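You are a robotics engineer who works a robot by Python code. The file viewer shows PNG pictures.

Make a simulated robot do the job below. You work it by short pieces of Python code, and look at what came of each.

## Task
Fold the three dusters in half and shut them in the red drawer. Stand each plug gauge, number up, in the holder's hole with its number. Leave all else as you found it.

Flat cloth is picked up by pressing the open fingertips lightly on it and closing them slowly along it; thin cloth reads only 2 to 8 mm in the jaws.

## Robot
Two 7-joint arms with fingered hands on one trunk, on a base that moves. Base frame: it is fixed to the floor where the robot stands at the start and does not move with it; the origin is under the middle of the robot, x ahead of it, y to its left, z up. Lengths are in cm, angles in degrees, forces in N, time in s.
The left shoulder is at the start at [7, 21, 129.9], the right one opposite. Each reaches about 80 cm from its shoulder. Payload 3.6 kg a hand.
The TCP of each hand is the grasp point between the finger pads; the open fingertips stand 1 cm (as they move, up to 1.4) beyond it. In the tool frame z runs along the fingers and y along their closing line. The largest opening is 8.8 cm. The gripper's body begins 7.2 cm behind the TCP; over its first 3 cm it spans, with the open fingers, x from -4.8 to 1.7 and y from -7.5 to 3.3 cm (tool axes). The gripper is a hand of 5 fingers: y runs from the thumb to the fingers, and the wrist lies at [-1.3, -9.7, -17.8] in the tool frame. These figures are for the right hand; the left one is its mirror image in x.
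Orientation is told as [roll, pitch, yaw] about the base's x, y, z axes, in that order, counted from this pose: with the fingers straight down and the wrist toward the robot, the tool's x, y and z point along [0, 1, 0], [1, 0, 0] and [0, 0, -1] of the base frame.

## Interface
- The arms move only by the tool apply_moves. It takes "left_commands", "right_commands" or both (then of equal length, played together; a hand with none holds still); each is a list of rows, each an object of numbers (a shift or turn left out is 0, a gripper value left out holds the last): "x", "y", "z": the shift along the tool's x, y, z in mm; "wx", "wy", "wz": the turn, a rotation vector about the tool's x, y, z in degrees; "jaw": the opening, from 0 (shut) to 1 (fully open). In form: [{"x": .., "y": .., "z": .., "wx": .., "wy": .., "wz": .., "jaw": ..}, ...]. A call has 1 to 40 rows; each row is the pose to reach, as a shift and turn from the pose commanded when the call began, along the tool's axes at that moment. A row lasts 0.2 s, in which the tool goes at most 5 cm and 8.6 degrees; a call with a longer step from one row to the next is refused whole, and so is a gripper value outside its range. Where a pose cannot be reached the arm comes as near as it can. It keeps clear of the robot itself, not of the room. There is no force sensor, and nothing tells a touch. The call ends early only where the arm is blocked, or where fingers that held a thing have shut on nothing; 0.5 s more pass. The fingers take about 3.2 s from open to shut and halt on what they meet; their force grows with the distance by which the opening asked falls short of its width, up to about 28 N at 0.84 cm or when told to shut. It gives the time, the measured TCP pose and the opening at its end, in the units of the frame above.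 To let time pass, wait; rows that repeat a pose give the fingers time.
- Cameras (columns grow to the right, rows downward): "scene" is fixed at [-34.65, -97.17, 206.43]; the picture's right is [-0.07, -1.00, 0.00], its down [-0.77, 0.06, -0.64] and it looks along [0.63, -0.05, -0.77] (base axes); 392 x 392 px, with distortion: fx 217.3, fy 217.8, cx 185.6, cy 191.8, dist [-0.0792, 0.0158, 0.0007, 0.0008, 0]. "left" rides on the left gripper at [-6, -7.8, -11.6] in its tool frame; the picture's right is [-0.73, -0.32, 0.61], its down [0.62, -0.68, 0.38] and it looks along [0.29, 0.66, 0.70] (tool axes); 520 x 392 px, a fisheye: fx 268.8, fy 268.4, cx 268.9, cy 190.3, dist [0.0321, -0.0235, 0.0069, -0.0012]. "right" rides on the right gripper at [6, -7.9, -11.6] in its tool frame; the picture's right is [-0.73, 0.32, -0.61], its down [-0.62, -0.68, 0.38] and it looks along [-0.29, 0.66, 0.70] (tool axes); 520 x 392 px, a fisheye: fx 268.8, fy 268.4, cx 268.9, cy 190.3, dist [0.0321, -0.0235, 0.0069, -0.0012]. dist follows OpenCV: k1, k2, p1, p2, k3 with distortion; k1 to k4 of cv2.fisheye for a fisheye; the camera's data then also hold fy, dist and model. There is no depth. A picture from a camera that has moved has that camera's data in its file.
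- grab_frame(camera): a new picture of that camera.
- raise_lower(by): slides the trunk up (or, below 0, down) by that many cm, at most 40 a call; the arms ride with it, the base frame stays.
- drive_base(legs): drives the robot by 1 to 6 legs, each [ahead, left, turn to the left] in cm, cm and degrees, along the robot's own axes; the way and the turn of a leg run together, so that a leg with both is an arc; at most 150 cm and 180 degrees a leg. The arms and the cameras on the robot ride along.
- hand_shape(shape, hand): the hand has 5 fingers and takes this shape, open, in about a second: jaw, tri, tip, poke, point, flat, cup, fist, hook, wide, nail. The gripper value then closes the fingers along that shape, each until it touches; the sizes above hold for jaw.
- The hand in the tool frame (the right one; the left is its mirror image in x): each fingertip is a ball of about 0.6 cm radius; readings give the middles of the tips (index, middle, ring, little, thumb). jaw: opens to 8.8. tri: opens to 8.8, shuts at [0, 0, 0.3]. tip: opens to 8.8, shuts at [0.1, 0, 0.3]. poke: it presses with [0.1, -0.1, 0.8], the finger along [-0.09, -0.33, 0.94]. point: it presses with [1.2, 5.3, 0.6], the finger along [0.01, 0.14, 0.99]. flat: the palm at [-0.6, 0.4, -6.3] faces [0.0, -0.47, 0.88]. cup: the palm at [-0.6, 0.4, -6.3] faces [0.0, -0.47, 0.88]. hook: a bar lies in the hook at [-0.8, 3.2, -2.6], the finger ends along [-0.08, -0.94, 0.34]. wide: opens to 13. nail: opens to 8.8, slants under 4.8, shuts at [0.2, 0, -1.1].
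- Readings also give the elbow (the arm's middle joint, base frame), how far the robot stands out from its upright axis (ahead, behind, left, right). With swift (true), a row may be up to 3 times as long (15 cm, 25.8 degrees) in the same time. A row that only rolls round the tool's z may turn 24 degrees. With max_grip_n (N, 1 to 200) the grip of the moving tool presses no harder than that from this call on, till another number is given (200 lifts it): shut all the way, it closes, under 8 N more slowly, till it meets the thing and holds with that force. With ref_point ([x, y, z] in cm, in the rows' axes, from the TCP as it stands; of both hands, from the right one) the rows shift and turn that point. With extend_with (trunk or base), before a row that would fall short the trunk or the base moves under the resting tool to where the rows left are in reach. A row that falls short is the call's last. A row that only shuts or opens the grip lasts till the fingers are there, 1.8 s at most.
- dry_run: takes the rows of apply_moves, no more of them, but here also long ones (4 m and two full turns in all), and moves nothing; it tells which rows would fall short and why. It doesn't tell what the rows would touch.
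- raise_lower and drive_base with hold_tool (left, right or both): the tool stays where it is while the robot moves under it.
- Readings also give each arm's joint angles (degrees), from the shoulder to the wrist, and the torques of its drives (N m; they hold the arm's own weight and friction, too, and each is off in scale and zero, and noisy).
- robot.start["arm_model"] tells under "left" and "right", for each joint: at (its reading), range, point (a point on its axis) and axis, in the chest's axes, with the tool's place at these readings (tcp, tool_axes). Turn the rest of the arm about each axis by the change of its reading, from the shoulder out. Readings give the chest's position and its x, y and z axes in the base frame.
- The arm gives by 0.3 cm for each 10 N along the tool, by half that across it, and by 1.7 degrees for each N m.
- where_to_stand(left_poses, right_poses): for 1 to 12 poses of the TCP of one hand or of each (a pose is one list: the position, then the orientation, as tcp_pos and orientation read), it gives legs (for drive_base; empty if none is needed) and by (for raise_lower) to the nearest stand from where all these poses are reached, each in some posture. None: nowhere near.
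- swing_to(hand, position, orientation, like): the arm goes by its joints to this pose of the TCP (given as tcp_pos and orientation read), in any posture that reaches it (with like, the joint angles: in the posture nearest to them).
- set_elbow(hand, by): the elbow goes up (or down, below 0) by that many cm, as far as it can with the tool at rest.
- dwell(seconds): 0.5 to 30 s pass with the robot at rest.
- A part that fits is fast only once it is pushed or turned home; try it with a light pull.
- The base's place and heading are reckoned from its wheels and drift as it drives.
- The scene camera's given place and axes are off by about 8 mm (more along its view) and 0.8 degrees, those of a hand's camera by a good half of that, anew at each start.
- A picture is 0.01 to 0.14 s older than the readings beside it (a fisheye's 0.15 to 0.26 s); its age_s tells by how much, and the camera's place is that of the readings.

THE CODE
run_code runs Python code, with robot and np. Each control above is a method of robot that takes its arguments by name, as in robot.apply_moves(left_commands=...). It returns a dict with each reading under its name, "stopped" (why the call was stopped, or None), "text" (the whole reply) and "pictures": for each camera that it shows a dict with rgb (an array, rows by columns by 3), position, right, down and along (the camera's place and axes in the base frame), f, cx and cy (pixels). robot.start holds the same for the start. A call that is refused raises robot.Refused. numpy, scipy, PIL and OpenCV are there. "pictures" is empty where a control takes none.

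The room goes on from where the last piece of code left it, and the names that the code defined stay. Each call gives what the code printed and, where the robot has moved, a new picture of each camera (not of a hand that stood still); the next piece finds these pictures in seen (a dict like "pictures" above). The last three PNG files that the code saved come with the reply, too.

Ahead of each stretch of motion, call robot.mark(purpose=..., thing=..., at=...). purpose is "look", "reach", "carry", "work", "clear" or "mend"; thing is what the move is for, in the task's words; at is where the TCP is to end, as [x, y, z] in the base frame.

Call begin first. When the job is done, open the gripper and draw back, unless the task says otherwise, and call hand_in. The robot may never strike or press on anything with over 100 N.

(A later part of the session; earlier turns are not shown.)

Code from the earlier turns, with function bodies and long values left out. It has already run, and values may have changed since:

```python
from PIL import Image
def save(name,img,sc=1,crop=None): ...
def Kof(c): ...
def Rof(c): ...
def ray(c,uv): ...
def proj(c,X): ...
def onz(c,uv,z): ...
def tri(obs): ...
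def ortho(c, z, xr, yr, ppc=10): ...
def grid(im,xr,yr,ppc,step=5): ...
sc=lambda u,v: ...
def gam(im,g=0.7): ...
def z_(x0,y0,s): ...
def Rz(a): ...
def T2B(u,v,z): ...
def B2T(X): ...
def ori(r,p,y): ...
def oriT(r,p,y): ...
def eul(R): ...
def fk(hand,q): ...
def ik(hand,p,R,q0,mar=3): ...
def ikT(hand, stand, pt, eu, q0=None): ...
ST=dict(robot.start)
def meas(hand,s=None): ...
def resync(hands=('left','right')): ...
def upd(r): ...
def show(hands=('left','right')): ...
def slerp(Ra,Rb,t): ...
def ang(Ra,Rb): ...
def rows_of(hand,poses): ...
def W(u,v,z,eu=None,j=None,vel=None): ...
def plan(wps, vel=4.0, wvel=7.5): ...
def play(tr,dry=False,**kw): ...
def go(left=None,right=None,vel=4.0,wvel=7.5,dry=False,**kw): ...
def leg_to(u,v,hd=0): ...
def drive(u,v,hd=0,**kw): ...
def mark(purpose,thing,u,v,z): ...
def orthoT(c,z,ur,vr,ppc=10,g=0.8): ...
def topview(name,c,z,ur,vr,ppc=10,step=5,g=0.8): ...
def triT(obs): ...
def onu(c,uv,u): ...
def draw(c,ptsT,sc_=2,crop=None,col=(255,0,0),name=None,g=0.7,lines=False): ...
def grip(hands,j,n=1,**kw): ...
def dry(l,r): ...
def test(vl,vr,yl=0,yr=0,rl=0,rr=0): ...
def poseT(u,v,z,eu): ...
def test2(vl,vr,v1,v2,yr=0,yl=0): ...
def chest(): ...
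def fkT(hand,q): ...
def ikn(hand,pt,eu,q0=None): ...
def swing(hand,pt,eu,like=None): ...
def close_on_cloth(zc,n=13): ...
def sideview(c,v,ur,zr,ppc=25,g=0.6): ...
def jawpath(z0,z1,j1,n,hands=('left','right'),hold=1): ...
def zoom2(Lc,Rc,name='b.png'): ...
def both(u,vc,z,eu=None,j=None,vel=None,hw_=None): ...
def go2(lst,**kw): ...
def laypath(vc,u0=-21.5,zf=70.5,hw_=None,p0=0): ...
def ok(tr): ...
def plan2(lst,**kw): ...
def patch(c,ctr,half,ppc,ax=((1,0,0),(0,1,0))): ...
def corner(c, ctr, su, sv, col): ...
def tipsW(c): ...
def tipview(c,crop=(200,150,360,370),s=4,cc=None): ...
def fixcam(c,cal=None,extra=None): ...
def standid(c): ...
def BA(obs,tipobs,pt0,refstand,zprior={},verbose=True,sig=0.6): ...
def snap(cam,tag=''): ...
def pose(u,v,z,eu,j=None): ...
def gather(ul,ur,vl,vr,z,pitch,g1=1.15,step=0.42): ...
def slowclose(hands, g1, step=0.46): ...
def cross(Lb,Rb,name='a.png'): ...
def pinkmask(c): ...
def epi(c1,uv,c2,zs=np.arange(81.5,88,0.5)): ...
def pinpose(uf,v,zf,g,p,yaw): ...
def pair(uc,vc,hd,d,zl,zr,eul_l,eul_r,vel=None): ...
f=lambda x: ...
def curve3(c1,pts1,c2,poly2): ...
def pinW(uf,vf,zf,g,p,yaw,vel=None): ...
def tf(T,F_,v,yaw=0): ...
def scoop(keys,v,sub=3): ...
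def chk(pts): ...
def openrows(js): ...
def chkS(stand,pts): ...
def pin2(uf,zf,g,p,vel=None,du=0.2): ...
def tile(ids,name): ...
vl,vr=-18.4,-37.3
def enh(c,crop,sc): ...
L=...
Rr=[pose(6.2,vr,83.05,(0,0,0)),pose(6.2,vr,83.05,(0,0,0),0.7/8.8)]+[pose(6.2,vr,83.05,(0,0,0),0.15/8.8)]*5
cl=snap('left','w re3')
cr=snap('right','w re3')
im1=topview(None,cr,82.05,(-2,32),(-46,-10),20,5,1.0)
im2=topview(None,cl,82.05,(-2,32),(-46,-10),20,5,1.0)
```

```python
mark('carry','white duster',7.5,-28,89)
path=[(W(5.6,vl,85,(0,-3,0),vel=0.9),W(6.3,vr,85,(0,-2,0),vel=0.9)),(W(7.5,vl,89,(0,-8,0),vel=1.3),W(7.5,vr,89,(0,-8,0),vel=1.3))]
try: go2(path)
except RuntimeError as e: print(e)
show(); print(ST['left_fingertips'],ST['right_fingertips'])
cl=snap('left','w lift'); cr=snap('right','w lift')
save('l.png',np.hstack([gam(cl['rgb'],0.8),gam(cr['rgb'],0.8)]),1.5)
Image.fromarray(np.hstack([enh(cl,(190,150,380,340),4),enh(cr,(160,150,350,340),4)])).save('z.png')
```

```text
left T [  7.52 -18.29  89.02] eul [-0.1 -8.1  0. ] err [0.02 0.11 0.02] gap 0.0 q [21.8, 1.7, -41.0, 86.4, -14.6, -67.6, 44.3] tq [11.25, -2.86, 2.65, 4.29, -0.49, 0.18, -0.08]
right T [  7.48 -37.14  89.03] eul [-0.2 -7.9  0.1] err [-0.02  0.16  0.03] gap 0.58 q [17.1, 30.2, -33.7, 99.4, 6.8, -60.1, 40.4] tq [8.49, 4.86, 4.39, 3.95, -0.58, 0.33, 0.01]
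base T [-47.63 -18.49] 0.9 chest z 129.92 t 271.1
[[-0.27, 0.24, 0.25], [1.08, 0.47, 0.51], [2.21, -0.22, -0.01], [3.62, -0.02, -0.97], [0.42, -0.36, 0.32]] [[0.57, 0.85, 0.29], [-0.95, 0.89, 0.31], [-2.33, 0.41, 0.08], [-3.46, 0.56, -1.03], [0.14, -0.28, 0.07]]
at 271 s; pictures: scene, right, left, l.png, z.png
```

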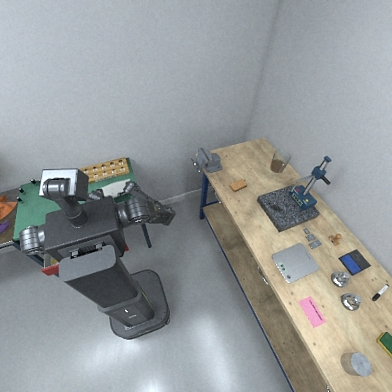

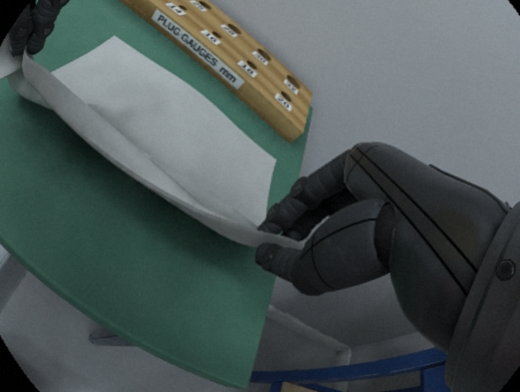

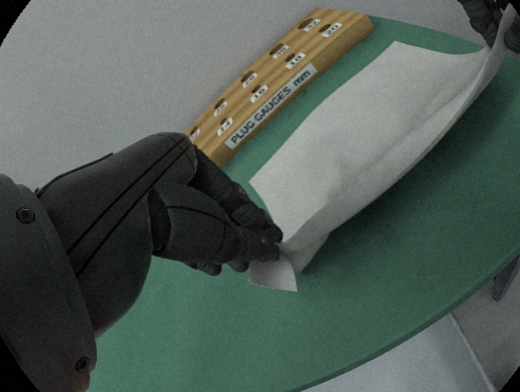

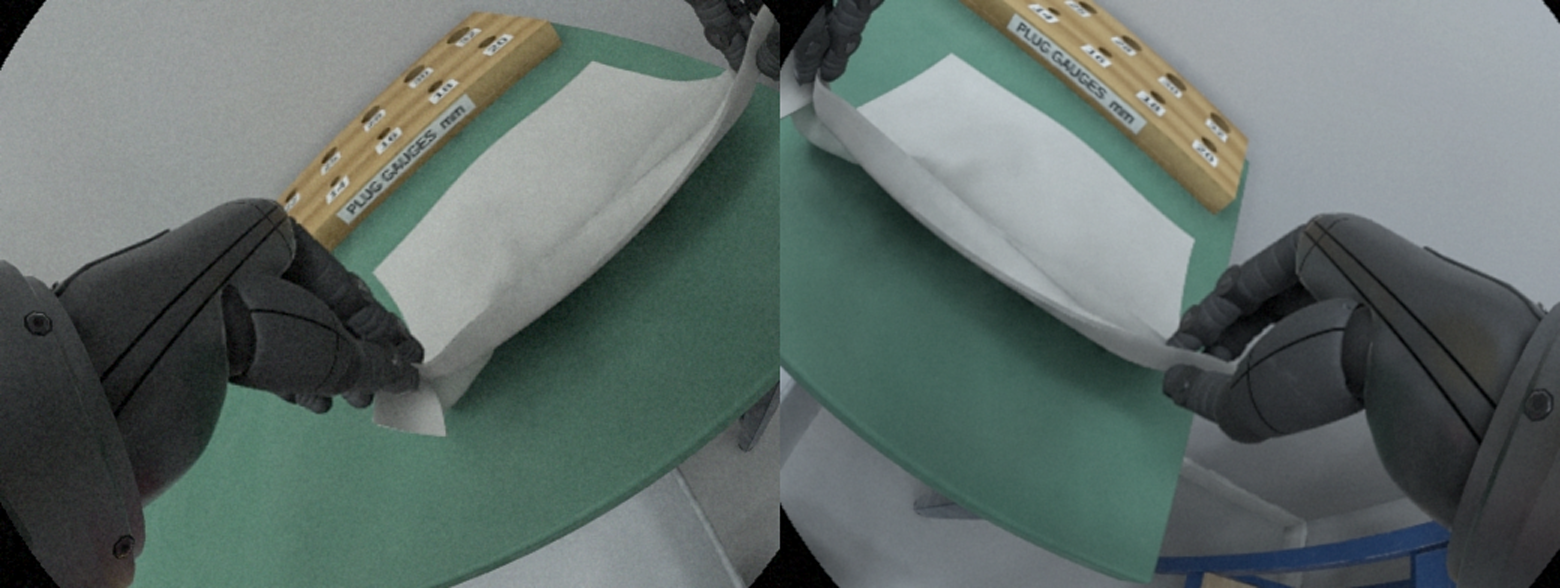

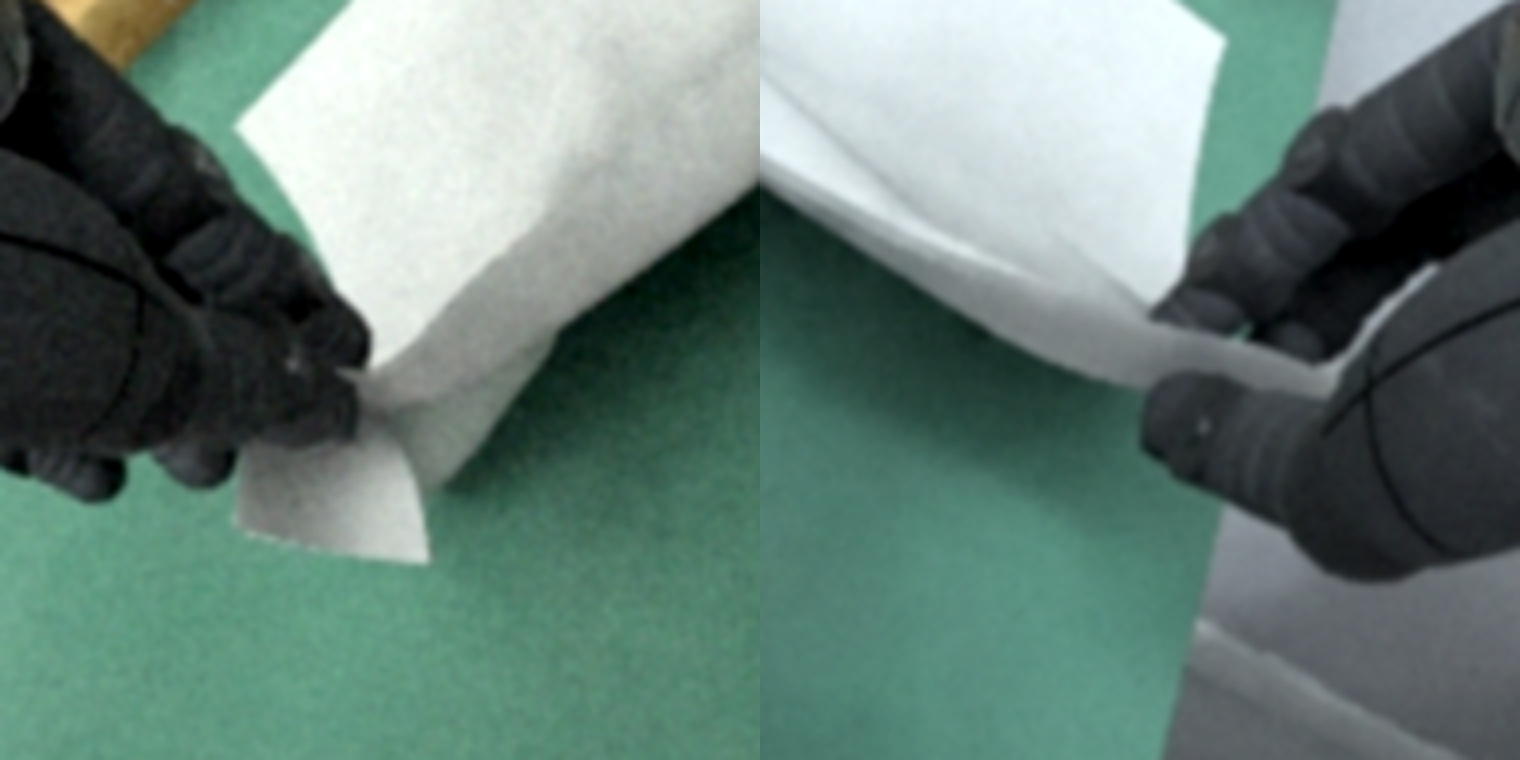

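```python
hw=9.2
chk([(7.5,-27.8,89,-8),(10,-27.8,97,-22),(9,-27.8,105.5,-33)])
q0={h:np.array(ST[h+'_joint angles']) for h in ('left','right')}
def chkS(stand,pts,w=9.2):
    q={h:np.array(ST[h+'_joint angles']) for h in ('left','right')}
    for (u,vc,z,p) in pts:
        s=f'{u,vc,z,p} '
        for h,sg in(('left',1),('right',-1)):
            q[h],e,a,el=ikT(h,stand,(u,vc+sg*w,z),(0,p,0),q[h]); s+=f' {h} {q[h]} {e:.1f} {a:.1f}'
        print(s)
chkS((-62,-3,0,130),[(-5,-12.3,105.5,-33),(-14,-6,101,-30),(-19.5,-4,95,-24),(-13,-4,89,-15),(-7,-4,82.5,-8),(-10,-4,78,-4),(-17,-4,73,-4)])
```

```text
(7.5, -27.8, 89, -8)  left [ 22.   1. -41.  85. -15. -68.  45.] 0.0 0.0 right [ 17.  30. -34.  99.   7. -60.  40.] 0.0 0.0
(10, -27.8, 97, -22)  left [ 23.   2. -42.  95. -23. -67.  46.] 0.0 0.0 right [ 17.  31. -30. 108.  -1. -58.  43.] 0.0 0.0
(9, -27.8, 105.5, -33)  left [ 24.   3. -43. 107. -29. -70.  45.] 0.0 0.0 right [ 15.  33. -27. 121.  -6. -60.  45.] 0.0 0.0
(-5, -12.3, 105.5, -33)  left [ 24.   3. -43. 106. -29. -70.  45.] 0.0 0.0 right [ 17.  32. -27. 118.  -5. -59.  44.] 0.0 0.0
(-14, -6, 101, -30)  left [  8.  16. -42. 124. -30. -71.  47.] 0.0 0.0 right [  4.  27. -35. 129. -22. -66.  48.] 0.0 0.0
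(-19.5, -4, 95, -24)  left [ -3.  22. -43. 126. -32. -68.  52.] 0.0 0.0 right [ -5.  25. -39. 128. -29. -66.  52.] 0.0 0.0
(-13, -4, 89, -15)  left [  8.  18. -40. 107. -18. -64.  49.] 0.0 0.0 right [  7.  21. -38. 108. -16. -62.  48.] 0.0 0.0
(-7, -4, 82.5, -8)  left [ 19.  12. -40.  81. -10. -54.  46.] 0.0 0.0 right [ 18.  15. -38.  83.  -7. -53.  45.] 0.0 0.0
(-10, -4, 78, -4)  left [ 16.  11. -41.  78. -10. -52.  48.] 0.0 0.0 right [ 15.  14. -39.  79.  -8. -51.  46.] 0.0 0.0
(-17, -4, 73, -4)  left [  6.  13. -42.  79. -20. -47.  55.] 0.0 0.0 right [  4.  15. -39.  81. -18. -45.  53.] 0.0 0.0
at 271 s; pictures: none, as the robot has not moved
```

```python
mark('carry','white duster',9,-27.8,105.5)
path=[both(10.5,-27.8,97,(0,-22,0),vel=1.8),both(9,-27.8,105.5,(0,-33,0),vel=1.8)]
try: go2(path)
except RuntimeError as e: print(e)
show(); print(ST['left_fingertips'],ST['right_fingertips'])
cl=snap('left','w hang'); cr=snap('right','w hang')
save('l.png',np.hstack([gam(cl['rgb'],0.8),gam(cr['rgb'],0.8)]),1.5)
Image.fromarray(np.hstack([enh(cl,(190,150,380,340),4),enh(cr,(160,150,350,340),4)])).save('z.png')
```

```text
left T [  8.98 -18.38 105.56] eul [  0.  -32.9   0. ] err [-0.02  0.22  0.06] gap 0.0 q [23.5, 4.0, -43.2, 107.9, -28.8, -70.7, 44.9] tq [10.42, -2.96, 2.63, 4.33, -0.42, 0.54, -0.02]
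right T [  9.   -36.76 105.57] eul [ -0.3 -32.9   0.2] err [-0.    0.24  0.07] gap 0.54 q [16.4, 34.0, -28.2, 121.1, -6.3, -61.2, 45.8] tq [8.2, 3.54, 3.83, 3.95, -0.54, 0.46, 0.02]
base T [-47.63 -18.49] 0.9 chest z 129.91 t 274.5
[[-0.26, 0.16, 0.31], [1.08, 0.47, 0.51], [2.21, -0.22, -0.01], [3.62, -0.02, -0.97], [0.39, -0.57, 0.26]] [[0.7, 0.81, 0.33], [-0.95, 0.89, 0.31], [-2.33, 0.41, 0.08], [-3.46, 0.56, -1.03], [0.14, -0.28, 0.07]]
at 275 s; pictures: scene, right, left, l.png, z.png
```

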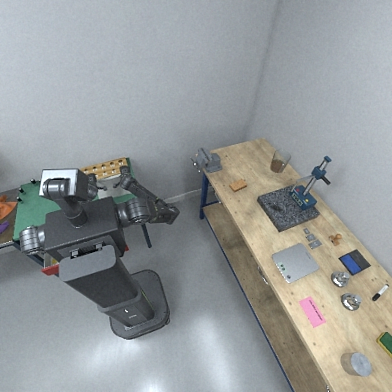

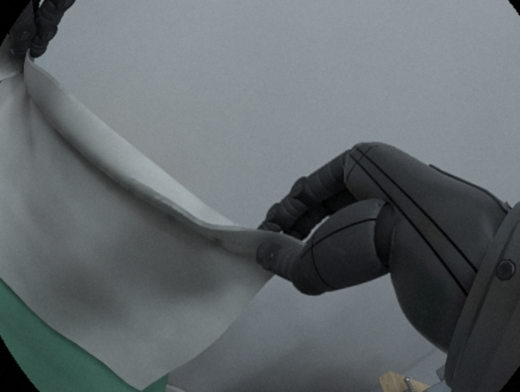

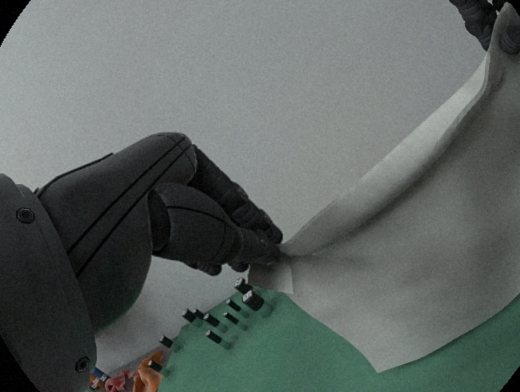

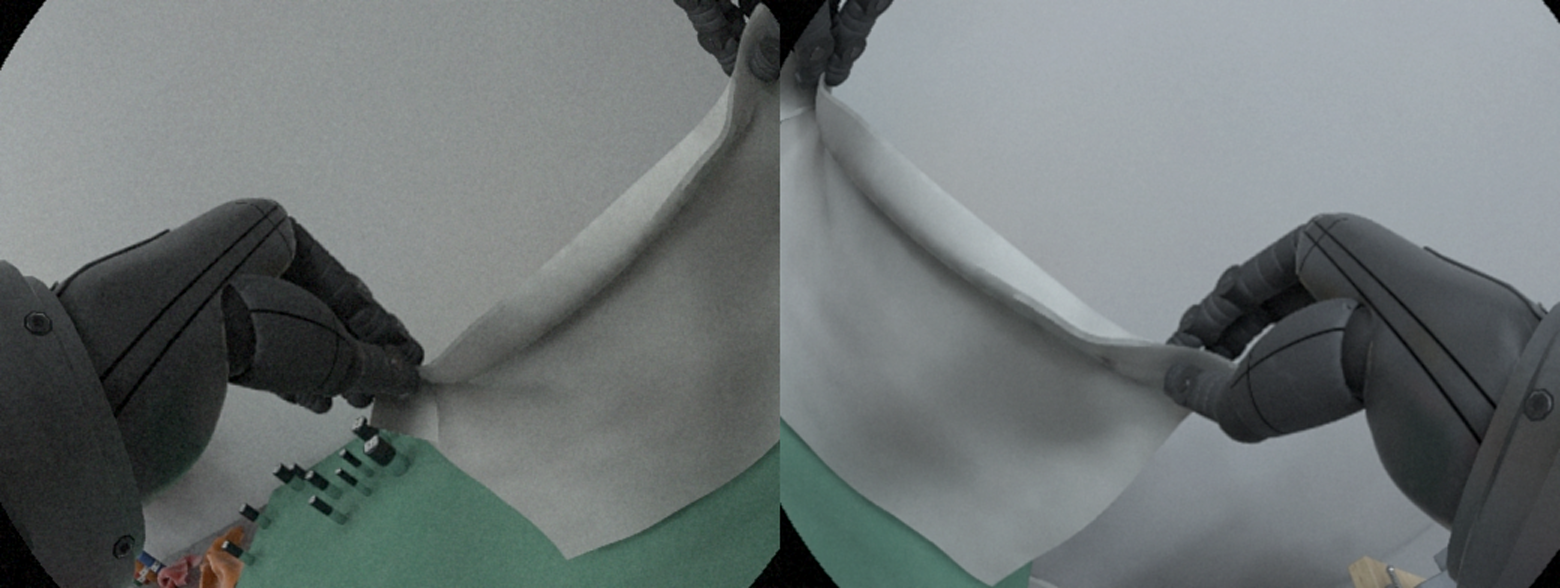

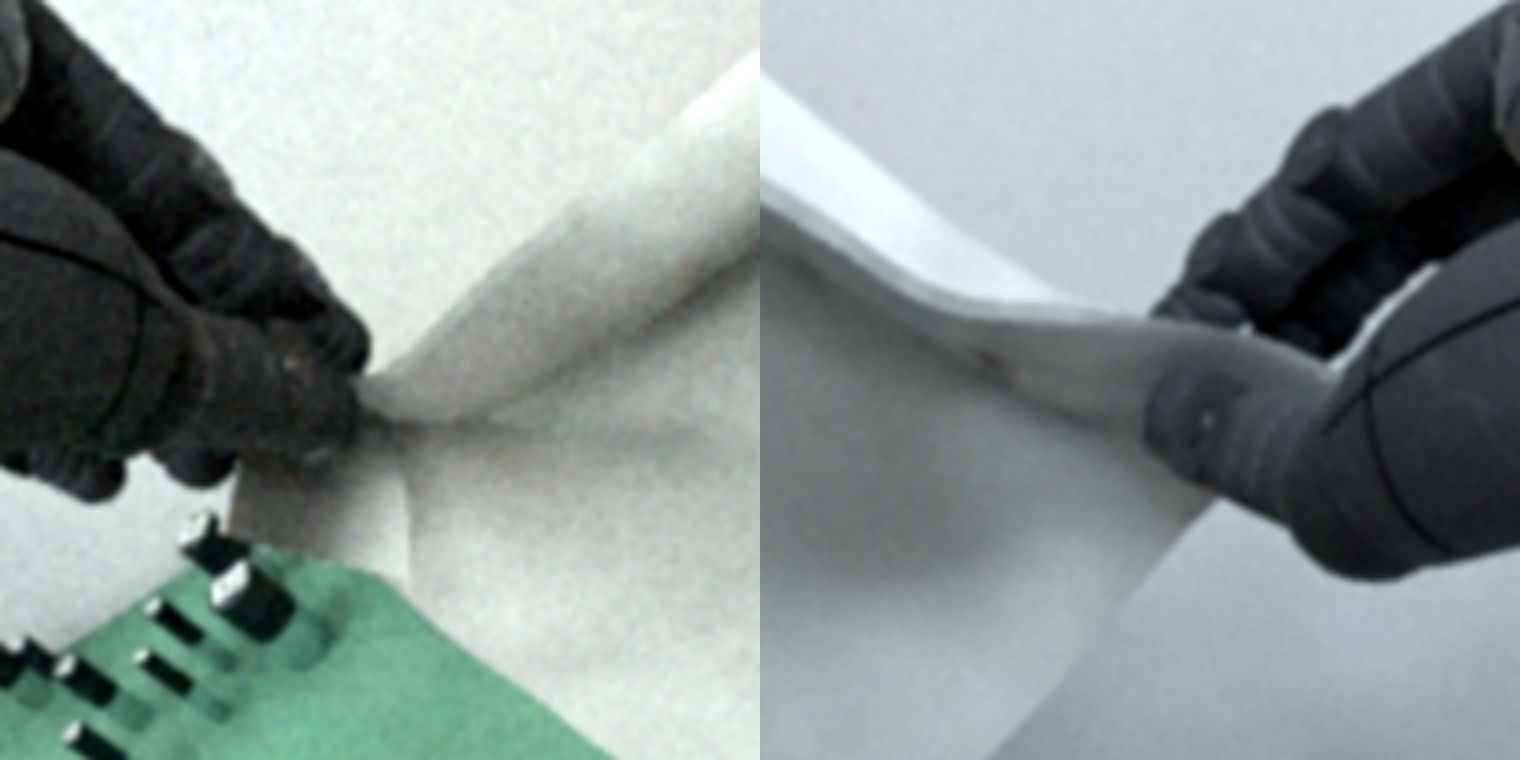

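```python
mark('carry','white duster',-19,-4,97.5)
try:
    drive(-62,-3,0)
    show()
    cl=snap('left','w driven'); cr=snap('right','w driven')
    save('l0.png',np.hstack([gam(cl['rgb'],0.8),gam(cr['rgb'],0.8)]),1.5)
except RuntimeError as e: print(e)
print(ST['left_fingertips'],ST['right_fingertips'])
```

```text
left T [ -4.61  -3.43 105.48] eul [ -0.2 -33.   -0.6] err [0. 0. 0.] gap 0.0 q [23.4, 4.0, -43.2, 107.8, -28.9, -70.5, 45.1] tq [10.01, -3.13, 2.48, 4.67, -0.46, 0.47, -0.04]
right T [ -4.86 -21.71 105.56] eul [ -0.2 -32.9  -0.5] err [0. 0. 0.] gap 0.54 q [16.4, 33.9, -28.2, 121.2, -6.4, -61.3, 45.8] tq [7.73, 4.34, 4.19, 4.11, -0.5, 0.46, 0.04]
base T [-61.06  -2.93] 0.0 chest z 129.91 t 277.1
[[-0.26, 0.16, 0.31], [1.08, 0.47, 0.51], [2.21, -0.22, -0.01], [3.62, -0.02, -0.97], [0.39, -0.57, 0.26]] [[0.7, 0.81, 0.33], [-0.95, 0.89, 0.31], [-2.33, 0.41, 0.08], [-3.46, 0.56, -1.03], [0.14, -0.28, 0.07]]
at 277 s; pictures: scene, right, left, l0.png
```

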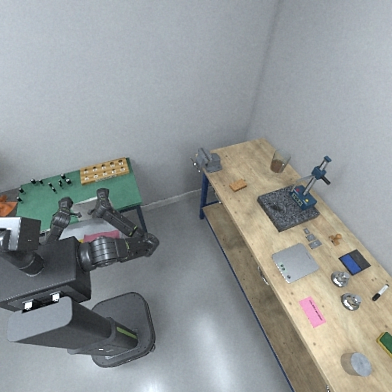

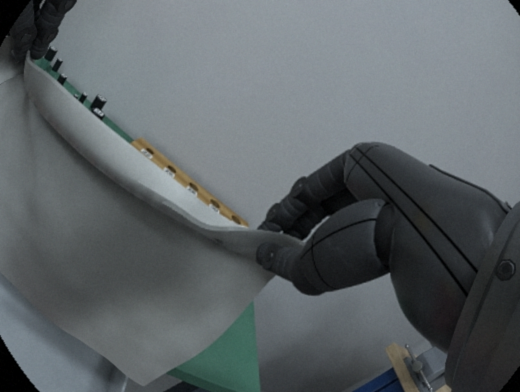

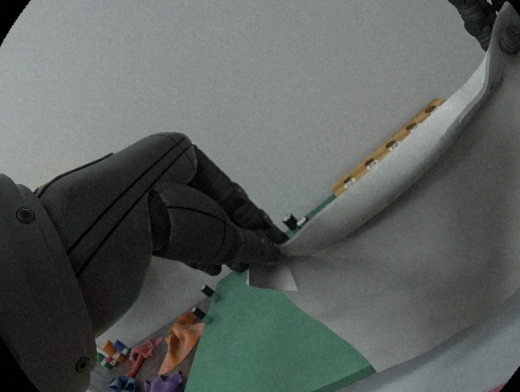

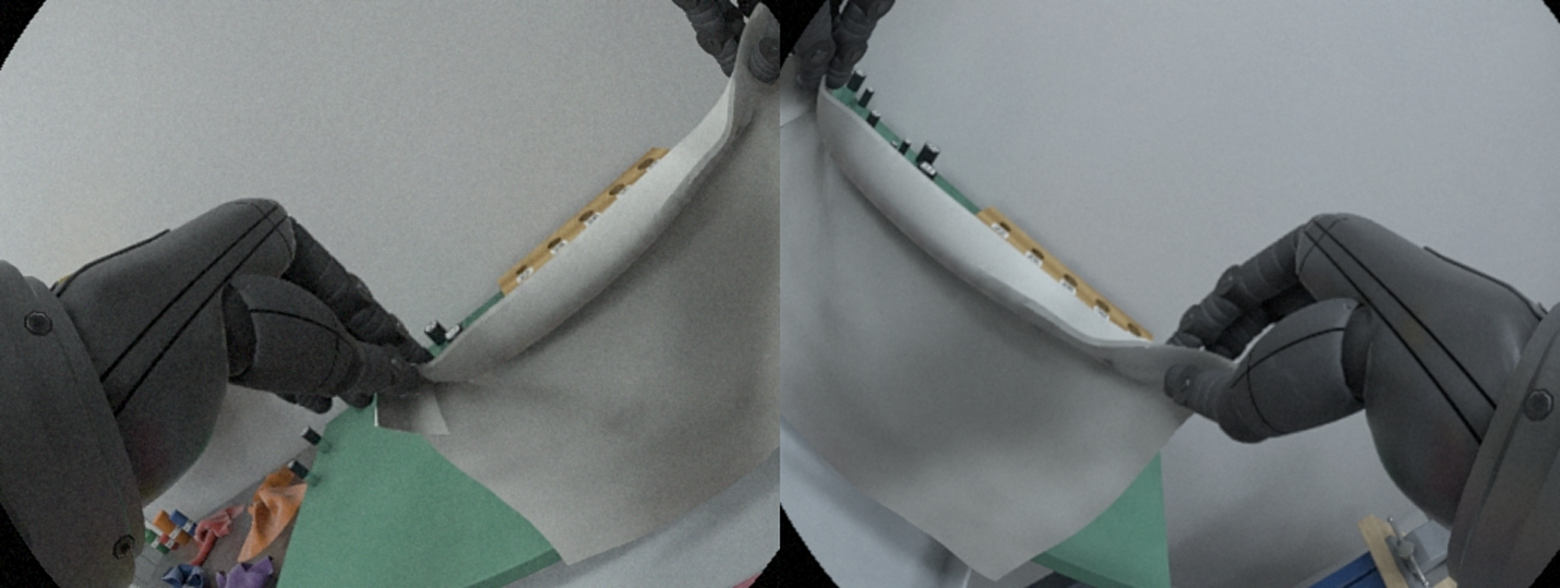

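```python
zz=z_(0,0,1.5)
bl=[zz(567,565),zz(640,540),zz(700,505),zz(740,478),zz(778,448)]
br=[zz(0,420),zz(50,470),zz(110,510),zz(160,545),zz(216,582)]
curve3(cl,bl,cr,br)
for u in (-6,-4.5,-3,-1.5,0): print(u,onu(cl,bl[:1],u).round(1),onu(cr,br[-1:],u).round(1))
save('l.png',enh(cl,(260,200,520,392),4)); save('r.png',enh(cr,(0,200,300,392),4))
```

```text
[ 2.95  4.88 73.2 ] 53.4 | [ 2.63 -2.46 71.02] 1.3 | [-2.68 -9.27 81.12] 0.0 | [ -6.2  -11.95  87.96] 0.3 | [ -9.84 -12.95  95.28] 1.7 | 
-6 [[-6.  -1.4 89.8]] [[ -6.  -23.7  86.6]]
-4.5 [[-4.5 -0.4 87. ]] [[ -4.5 -24.8  83.3]]
-3 [[-3.   0.7 84.2]] [[ -3.  -26.   80.1]]
-1.5 [[-1.5  1.8 81.4]] [[ -1.5 -27.1  76.9]]
0 [[ 0.   2.8 78.7]] [[  0.  -28.2  73.6]]
at 277 s; pictures: l.png, r.png
```

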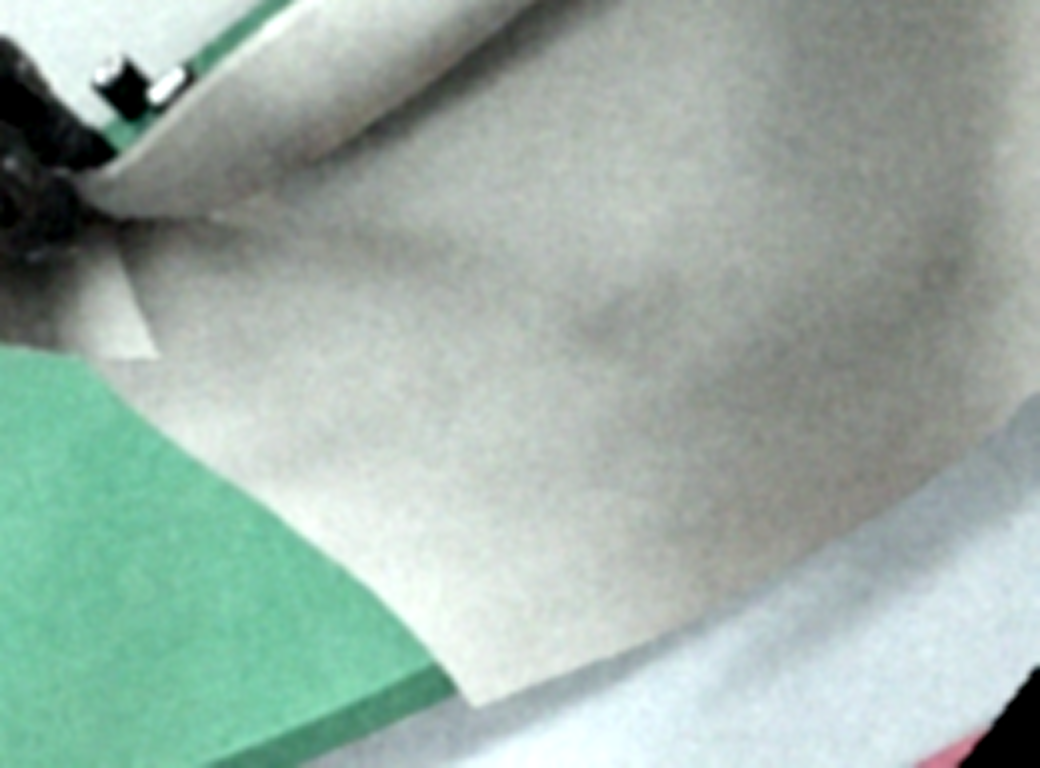

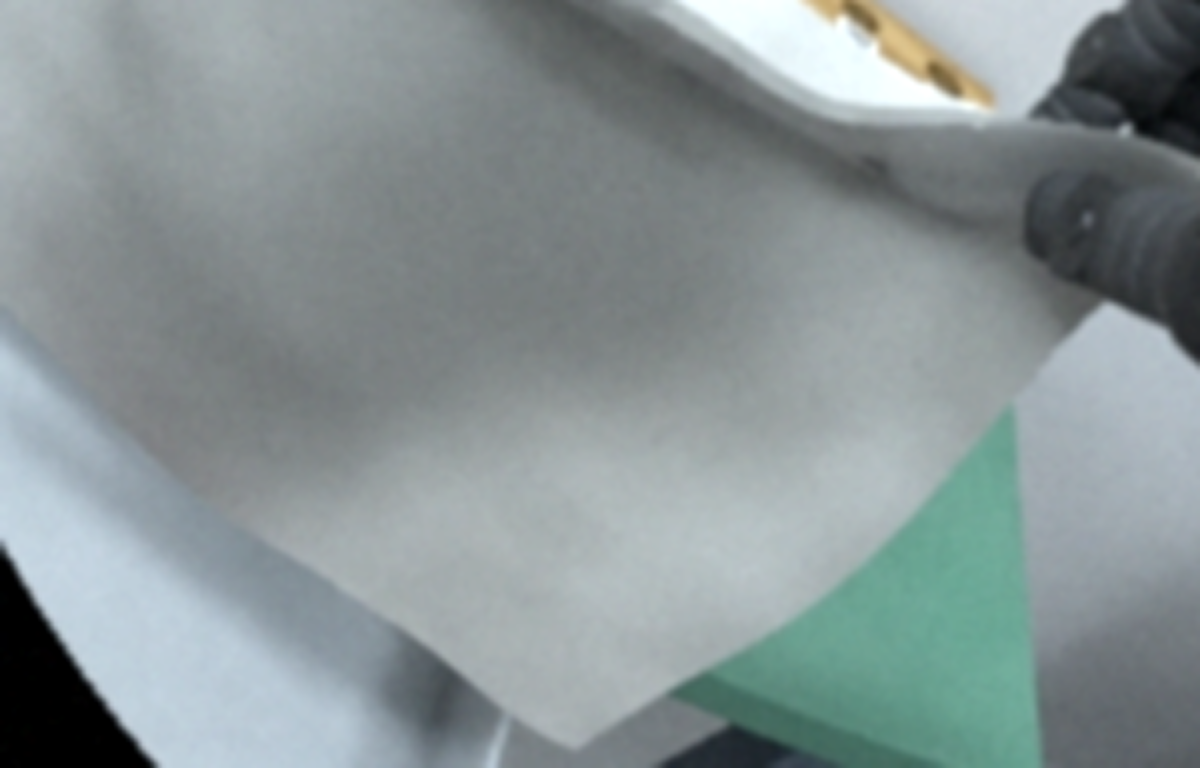

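```python
vc=-4.0
mark('work','white duster',-10.3,vc,82)
path=[both(-14,-7,101.5,(0,-32,0),vel=2.2),both(-20.5,vc,97,(0,-29,0),vel=1.8),both(-21.4,vc,93.2,(0,-25,0),vel=1.0),both(-18.3,vc,91.0,(0,-21,0),vel=1.2),both(-14.3,vc,87.3,(0,-15,0),vel=1.3),both(-10.3,vc,82.0,(0,-8,0),vel=1.3)]
tr=plan2(path)
try:
    if ok(tr): play(tr)
except RuntimeError as e: print(e)
show()
cl=snap('left','w half laid'); cr=snap('right','w half laid')
save('l.png',np.hstack([gam(cl['rgb'],0.7),gam(cr['rgb'],0.7)]),1.5)
im1=topview(None,cr,71.2,(-28,4),(-24,16),18,5,0.6); im2=topview(None,cl,71.2,(-28,4),(-24,16),18,5,0.6)
Image.fromarray(np.hstack([im2,im1])).save('t.png')
```

```text
28 every row is in reach
left T [-10.39   5.2   82.09] eul [ 0.1 -8.   0.2] err [-0.09  0.    0.09] gap 0.0 q [10.9, 13.9, -38.9, 91.2, -13.9, -57.1, 47.4] tq [8.24, -1.03, 2.53, 4.85, -0.31, 0.27, -0.03]
right T [-10.27 -13.23  82.04] eul [-0.  -8.2  0.1] err [ 0.03 -0.03  0.04] gap 0.54 q [11.3, 17.7, -39.5, 92.2, -11.1, -55.8, 48.0] tq [6.91, 1.12, 2.77, 4.45, -0.44, 0.42, 0.04]
base T [-61.06  -2.93] 0.0 chest z 129.91 t 284.3
at 284 s; pictures: scene, right, left, l.png, t.png
```

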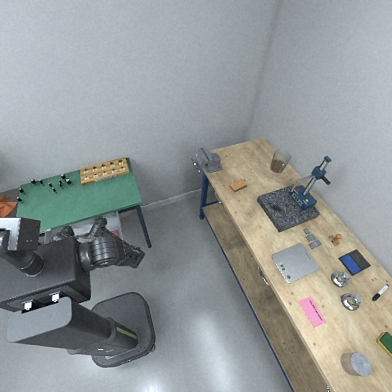

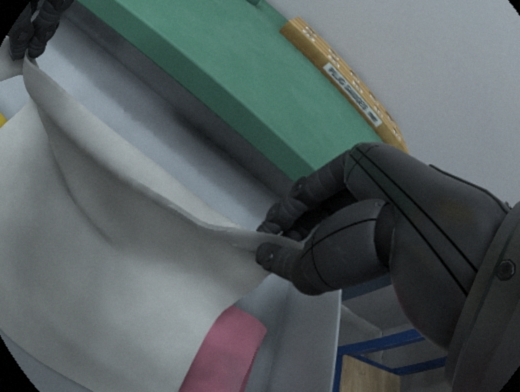

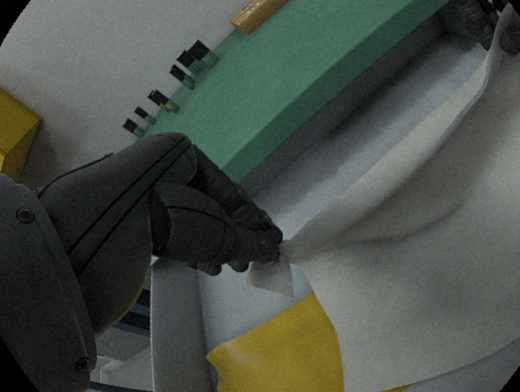

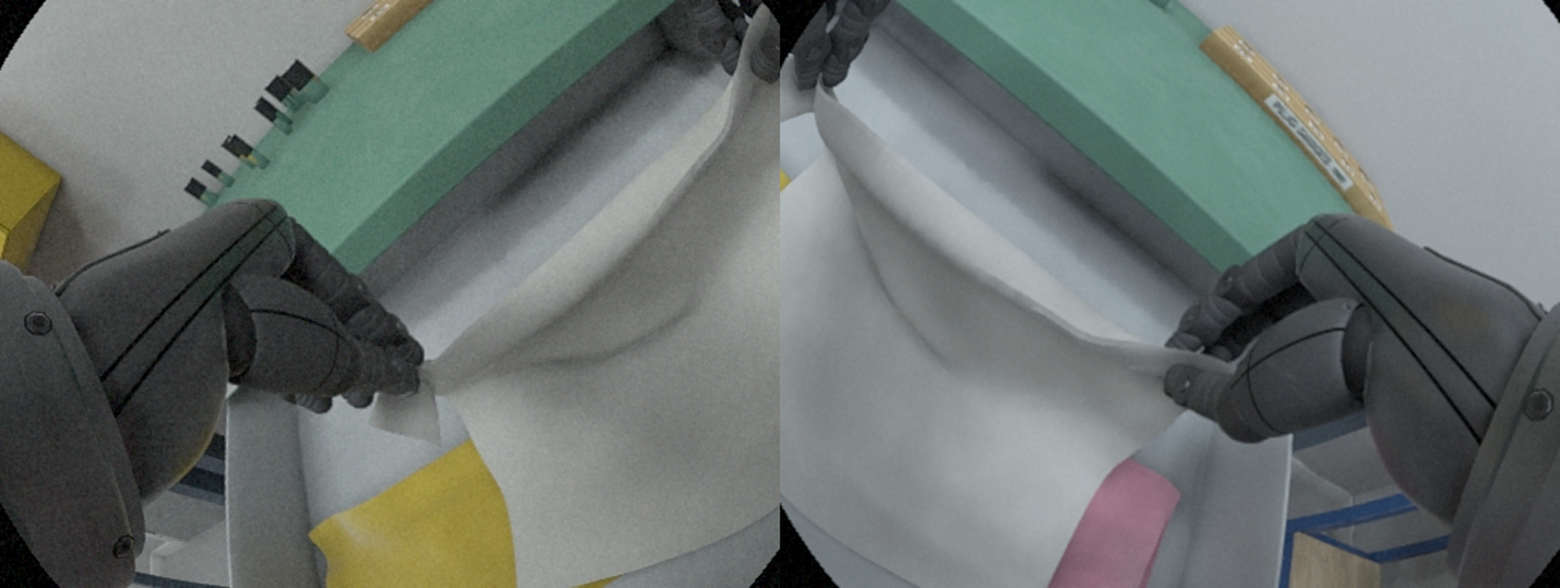

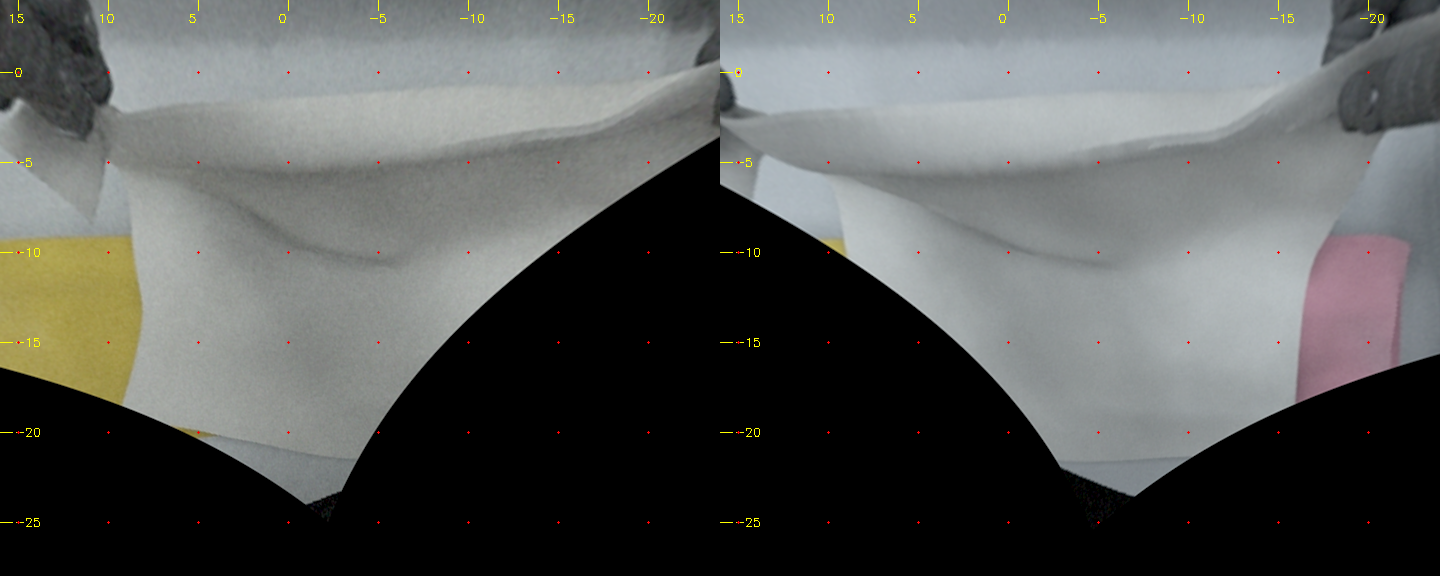

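```python
mark('work','white duster',-15.8,vc,73.8)
def lr(ul,ur,z,p,vel,yaw=0,vl_=5.3,vr_=-13.1): return (W(ul,vl_,z,(0,p,yaw),vel=vel),W(ur,vr_,z,(0,p,yaw),vel=vel))
path=[lr(-8.3,-8.8,79.0,-4,1.2),lr(-11,-12,76.3,-2,1.2),lr(-15.0,-16.4,73.8,0,1.1,-3)]
tr=plan2(path)
try:
    if ok(tr): play(tr)
except RuntimeError as e: print(e)
show()
cl=snap('left','w folded'); cr=snap('right','w folded')
save('l.png',np.hstack([gam(cl['rgb'],0.7),gam(cr['rgb'],0.7)]),1.5)
im1=topview(None,cr,71.4,(-28,4),(-24,16),18,5,0.6); im2=topview(None,cl,71.4,(-28,4),(-24,16),18,5,0.6)
Image.fromarray(np.hstack([im2,im1])).save('t.png')
```

```text
13 every row is in reach
left T [-15.05   5.28  73.85] eul [ 0.1 -0.1 -2.8] err [-0.05 -0.02  0.05] gap 0.0 q [8.0, 13.0, -40.4, 80.4, -11.0, -49.5, 46.0] tq [7.15, -0.38, 2.15, 4.21, -0.1, 0.24, -0.06]
right T [-16.38 -13.14  73.88] eul [ 0.   0.  -2.8] err [ 0.02 -0.04  0.08] gap 0.54 q [5.6, 15.2, -40.5, 83.8, -13.8, -52.3, 52.7] tq [5.38, 0.72, 1.65, 4.54, -0.3, 0.33, 0.03]
base T [-61.05  -2.93] 0.0 chest z 129.96 t 287.5
at 288 s; pictures: scene, right, left, l.png, t.png
```

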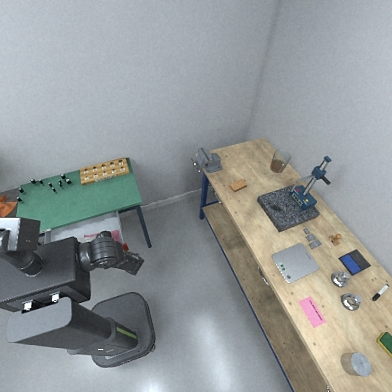

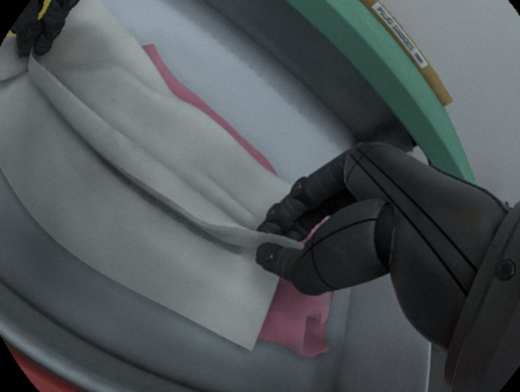

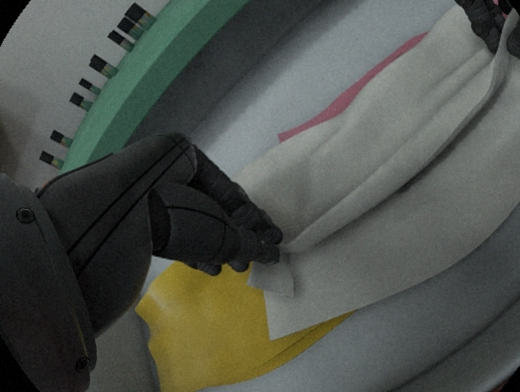

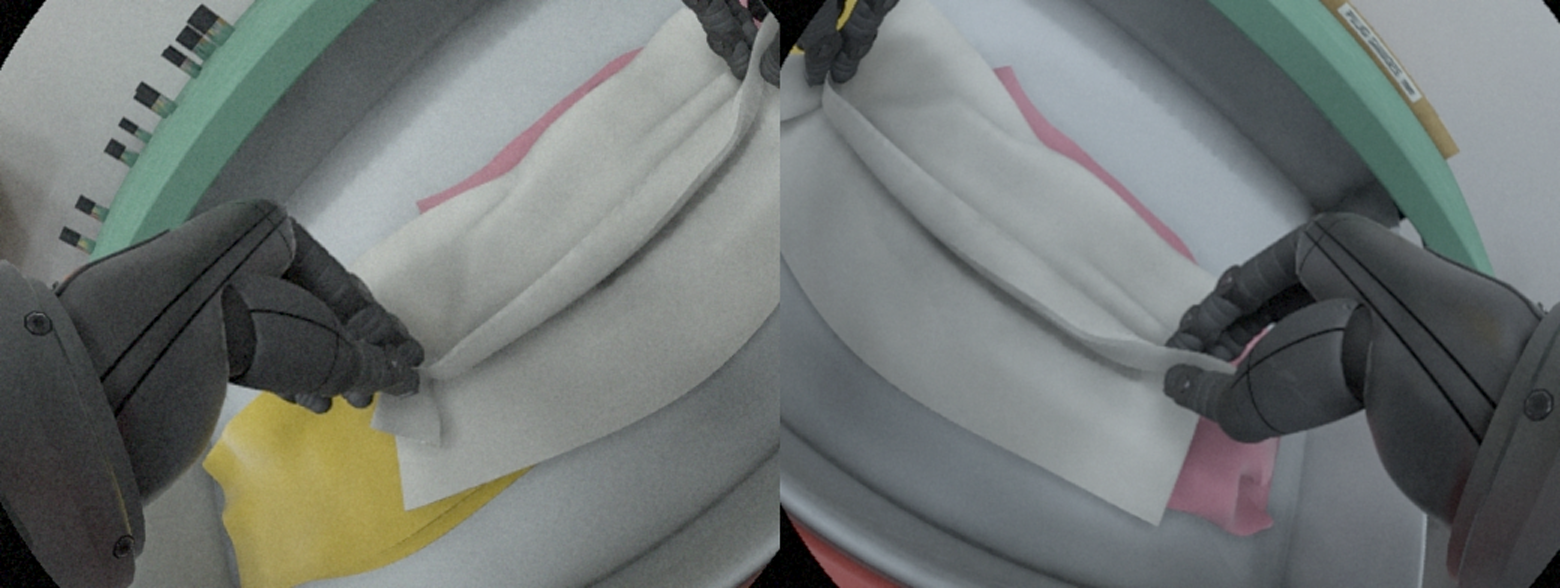

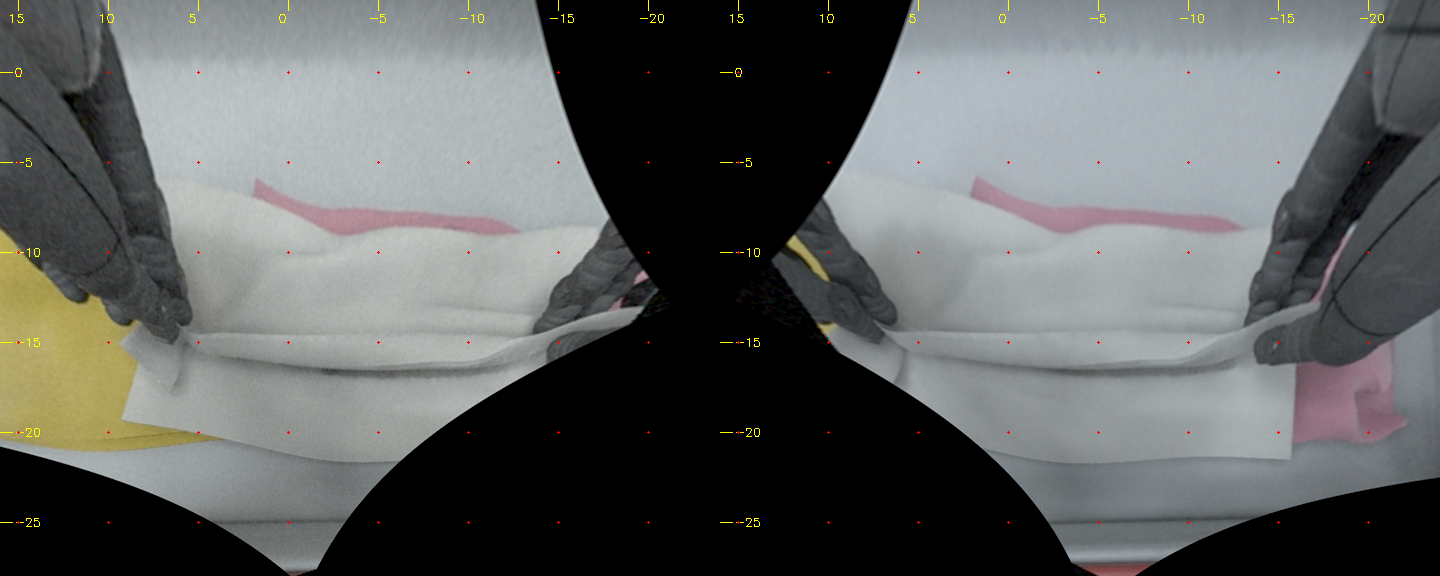

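```python
save('l.png',enh(cl,(230,10,520,310),4)); save('r.png',enh(cr,(0,30,320,290),4))
```

```text
at 288 s; pictures: l.png, r.png
```

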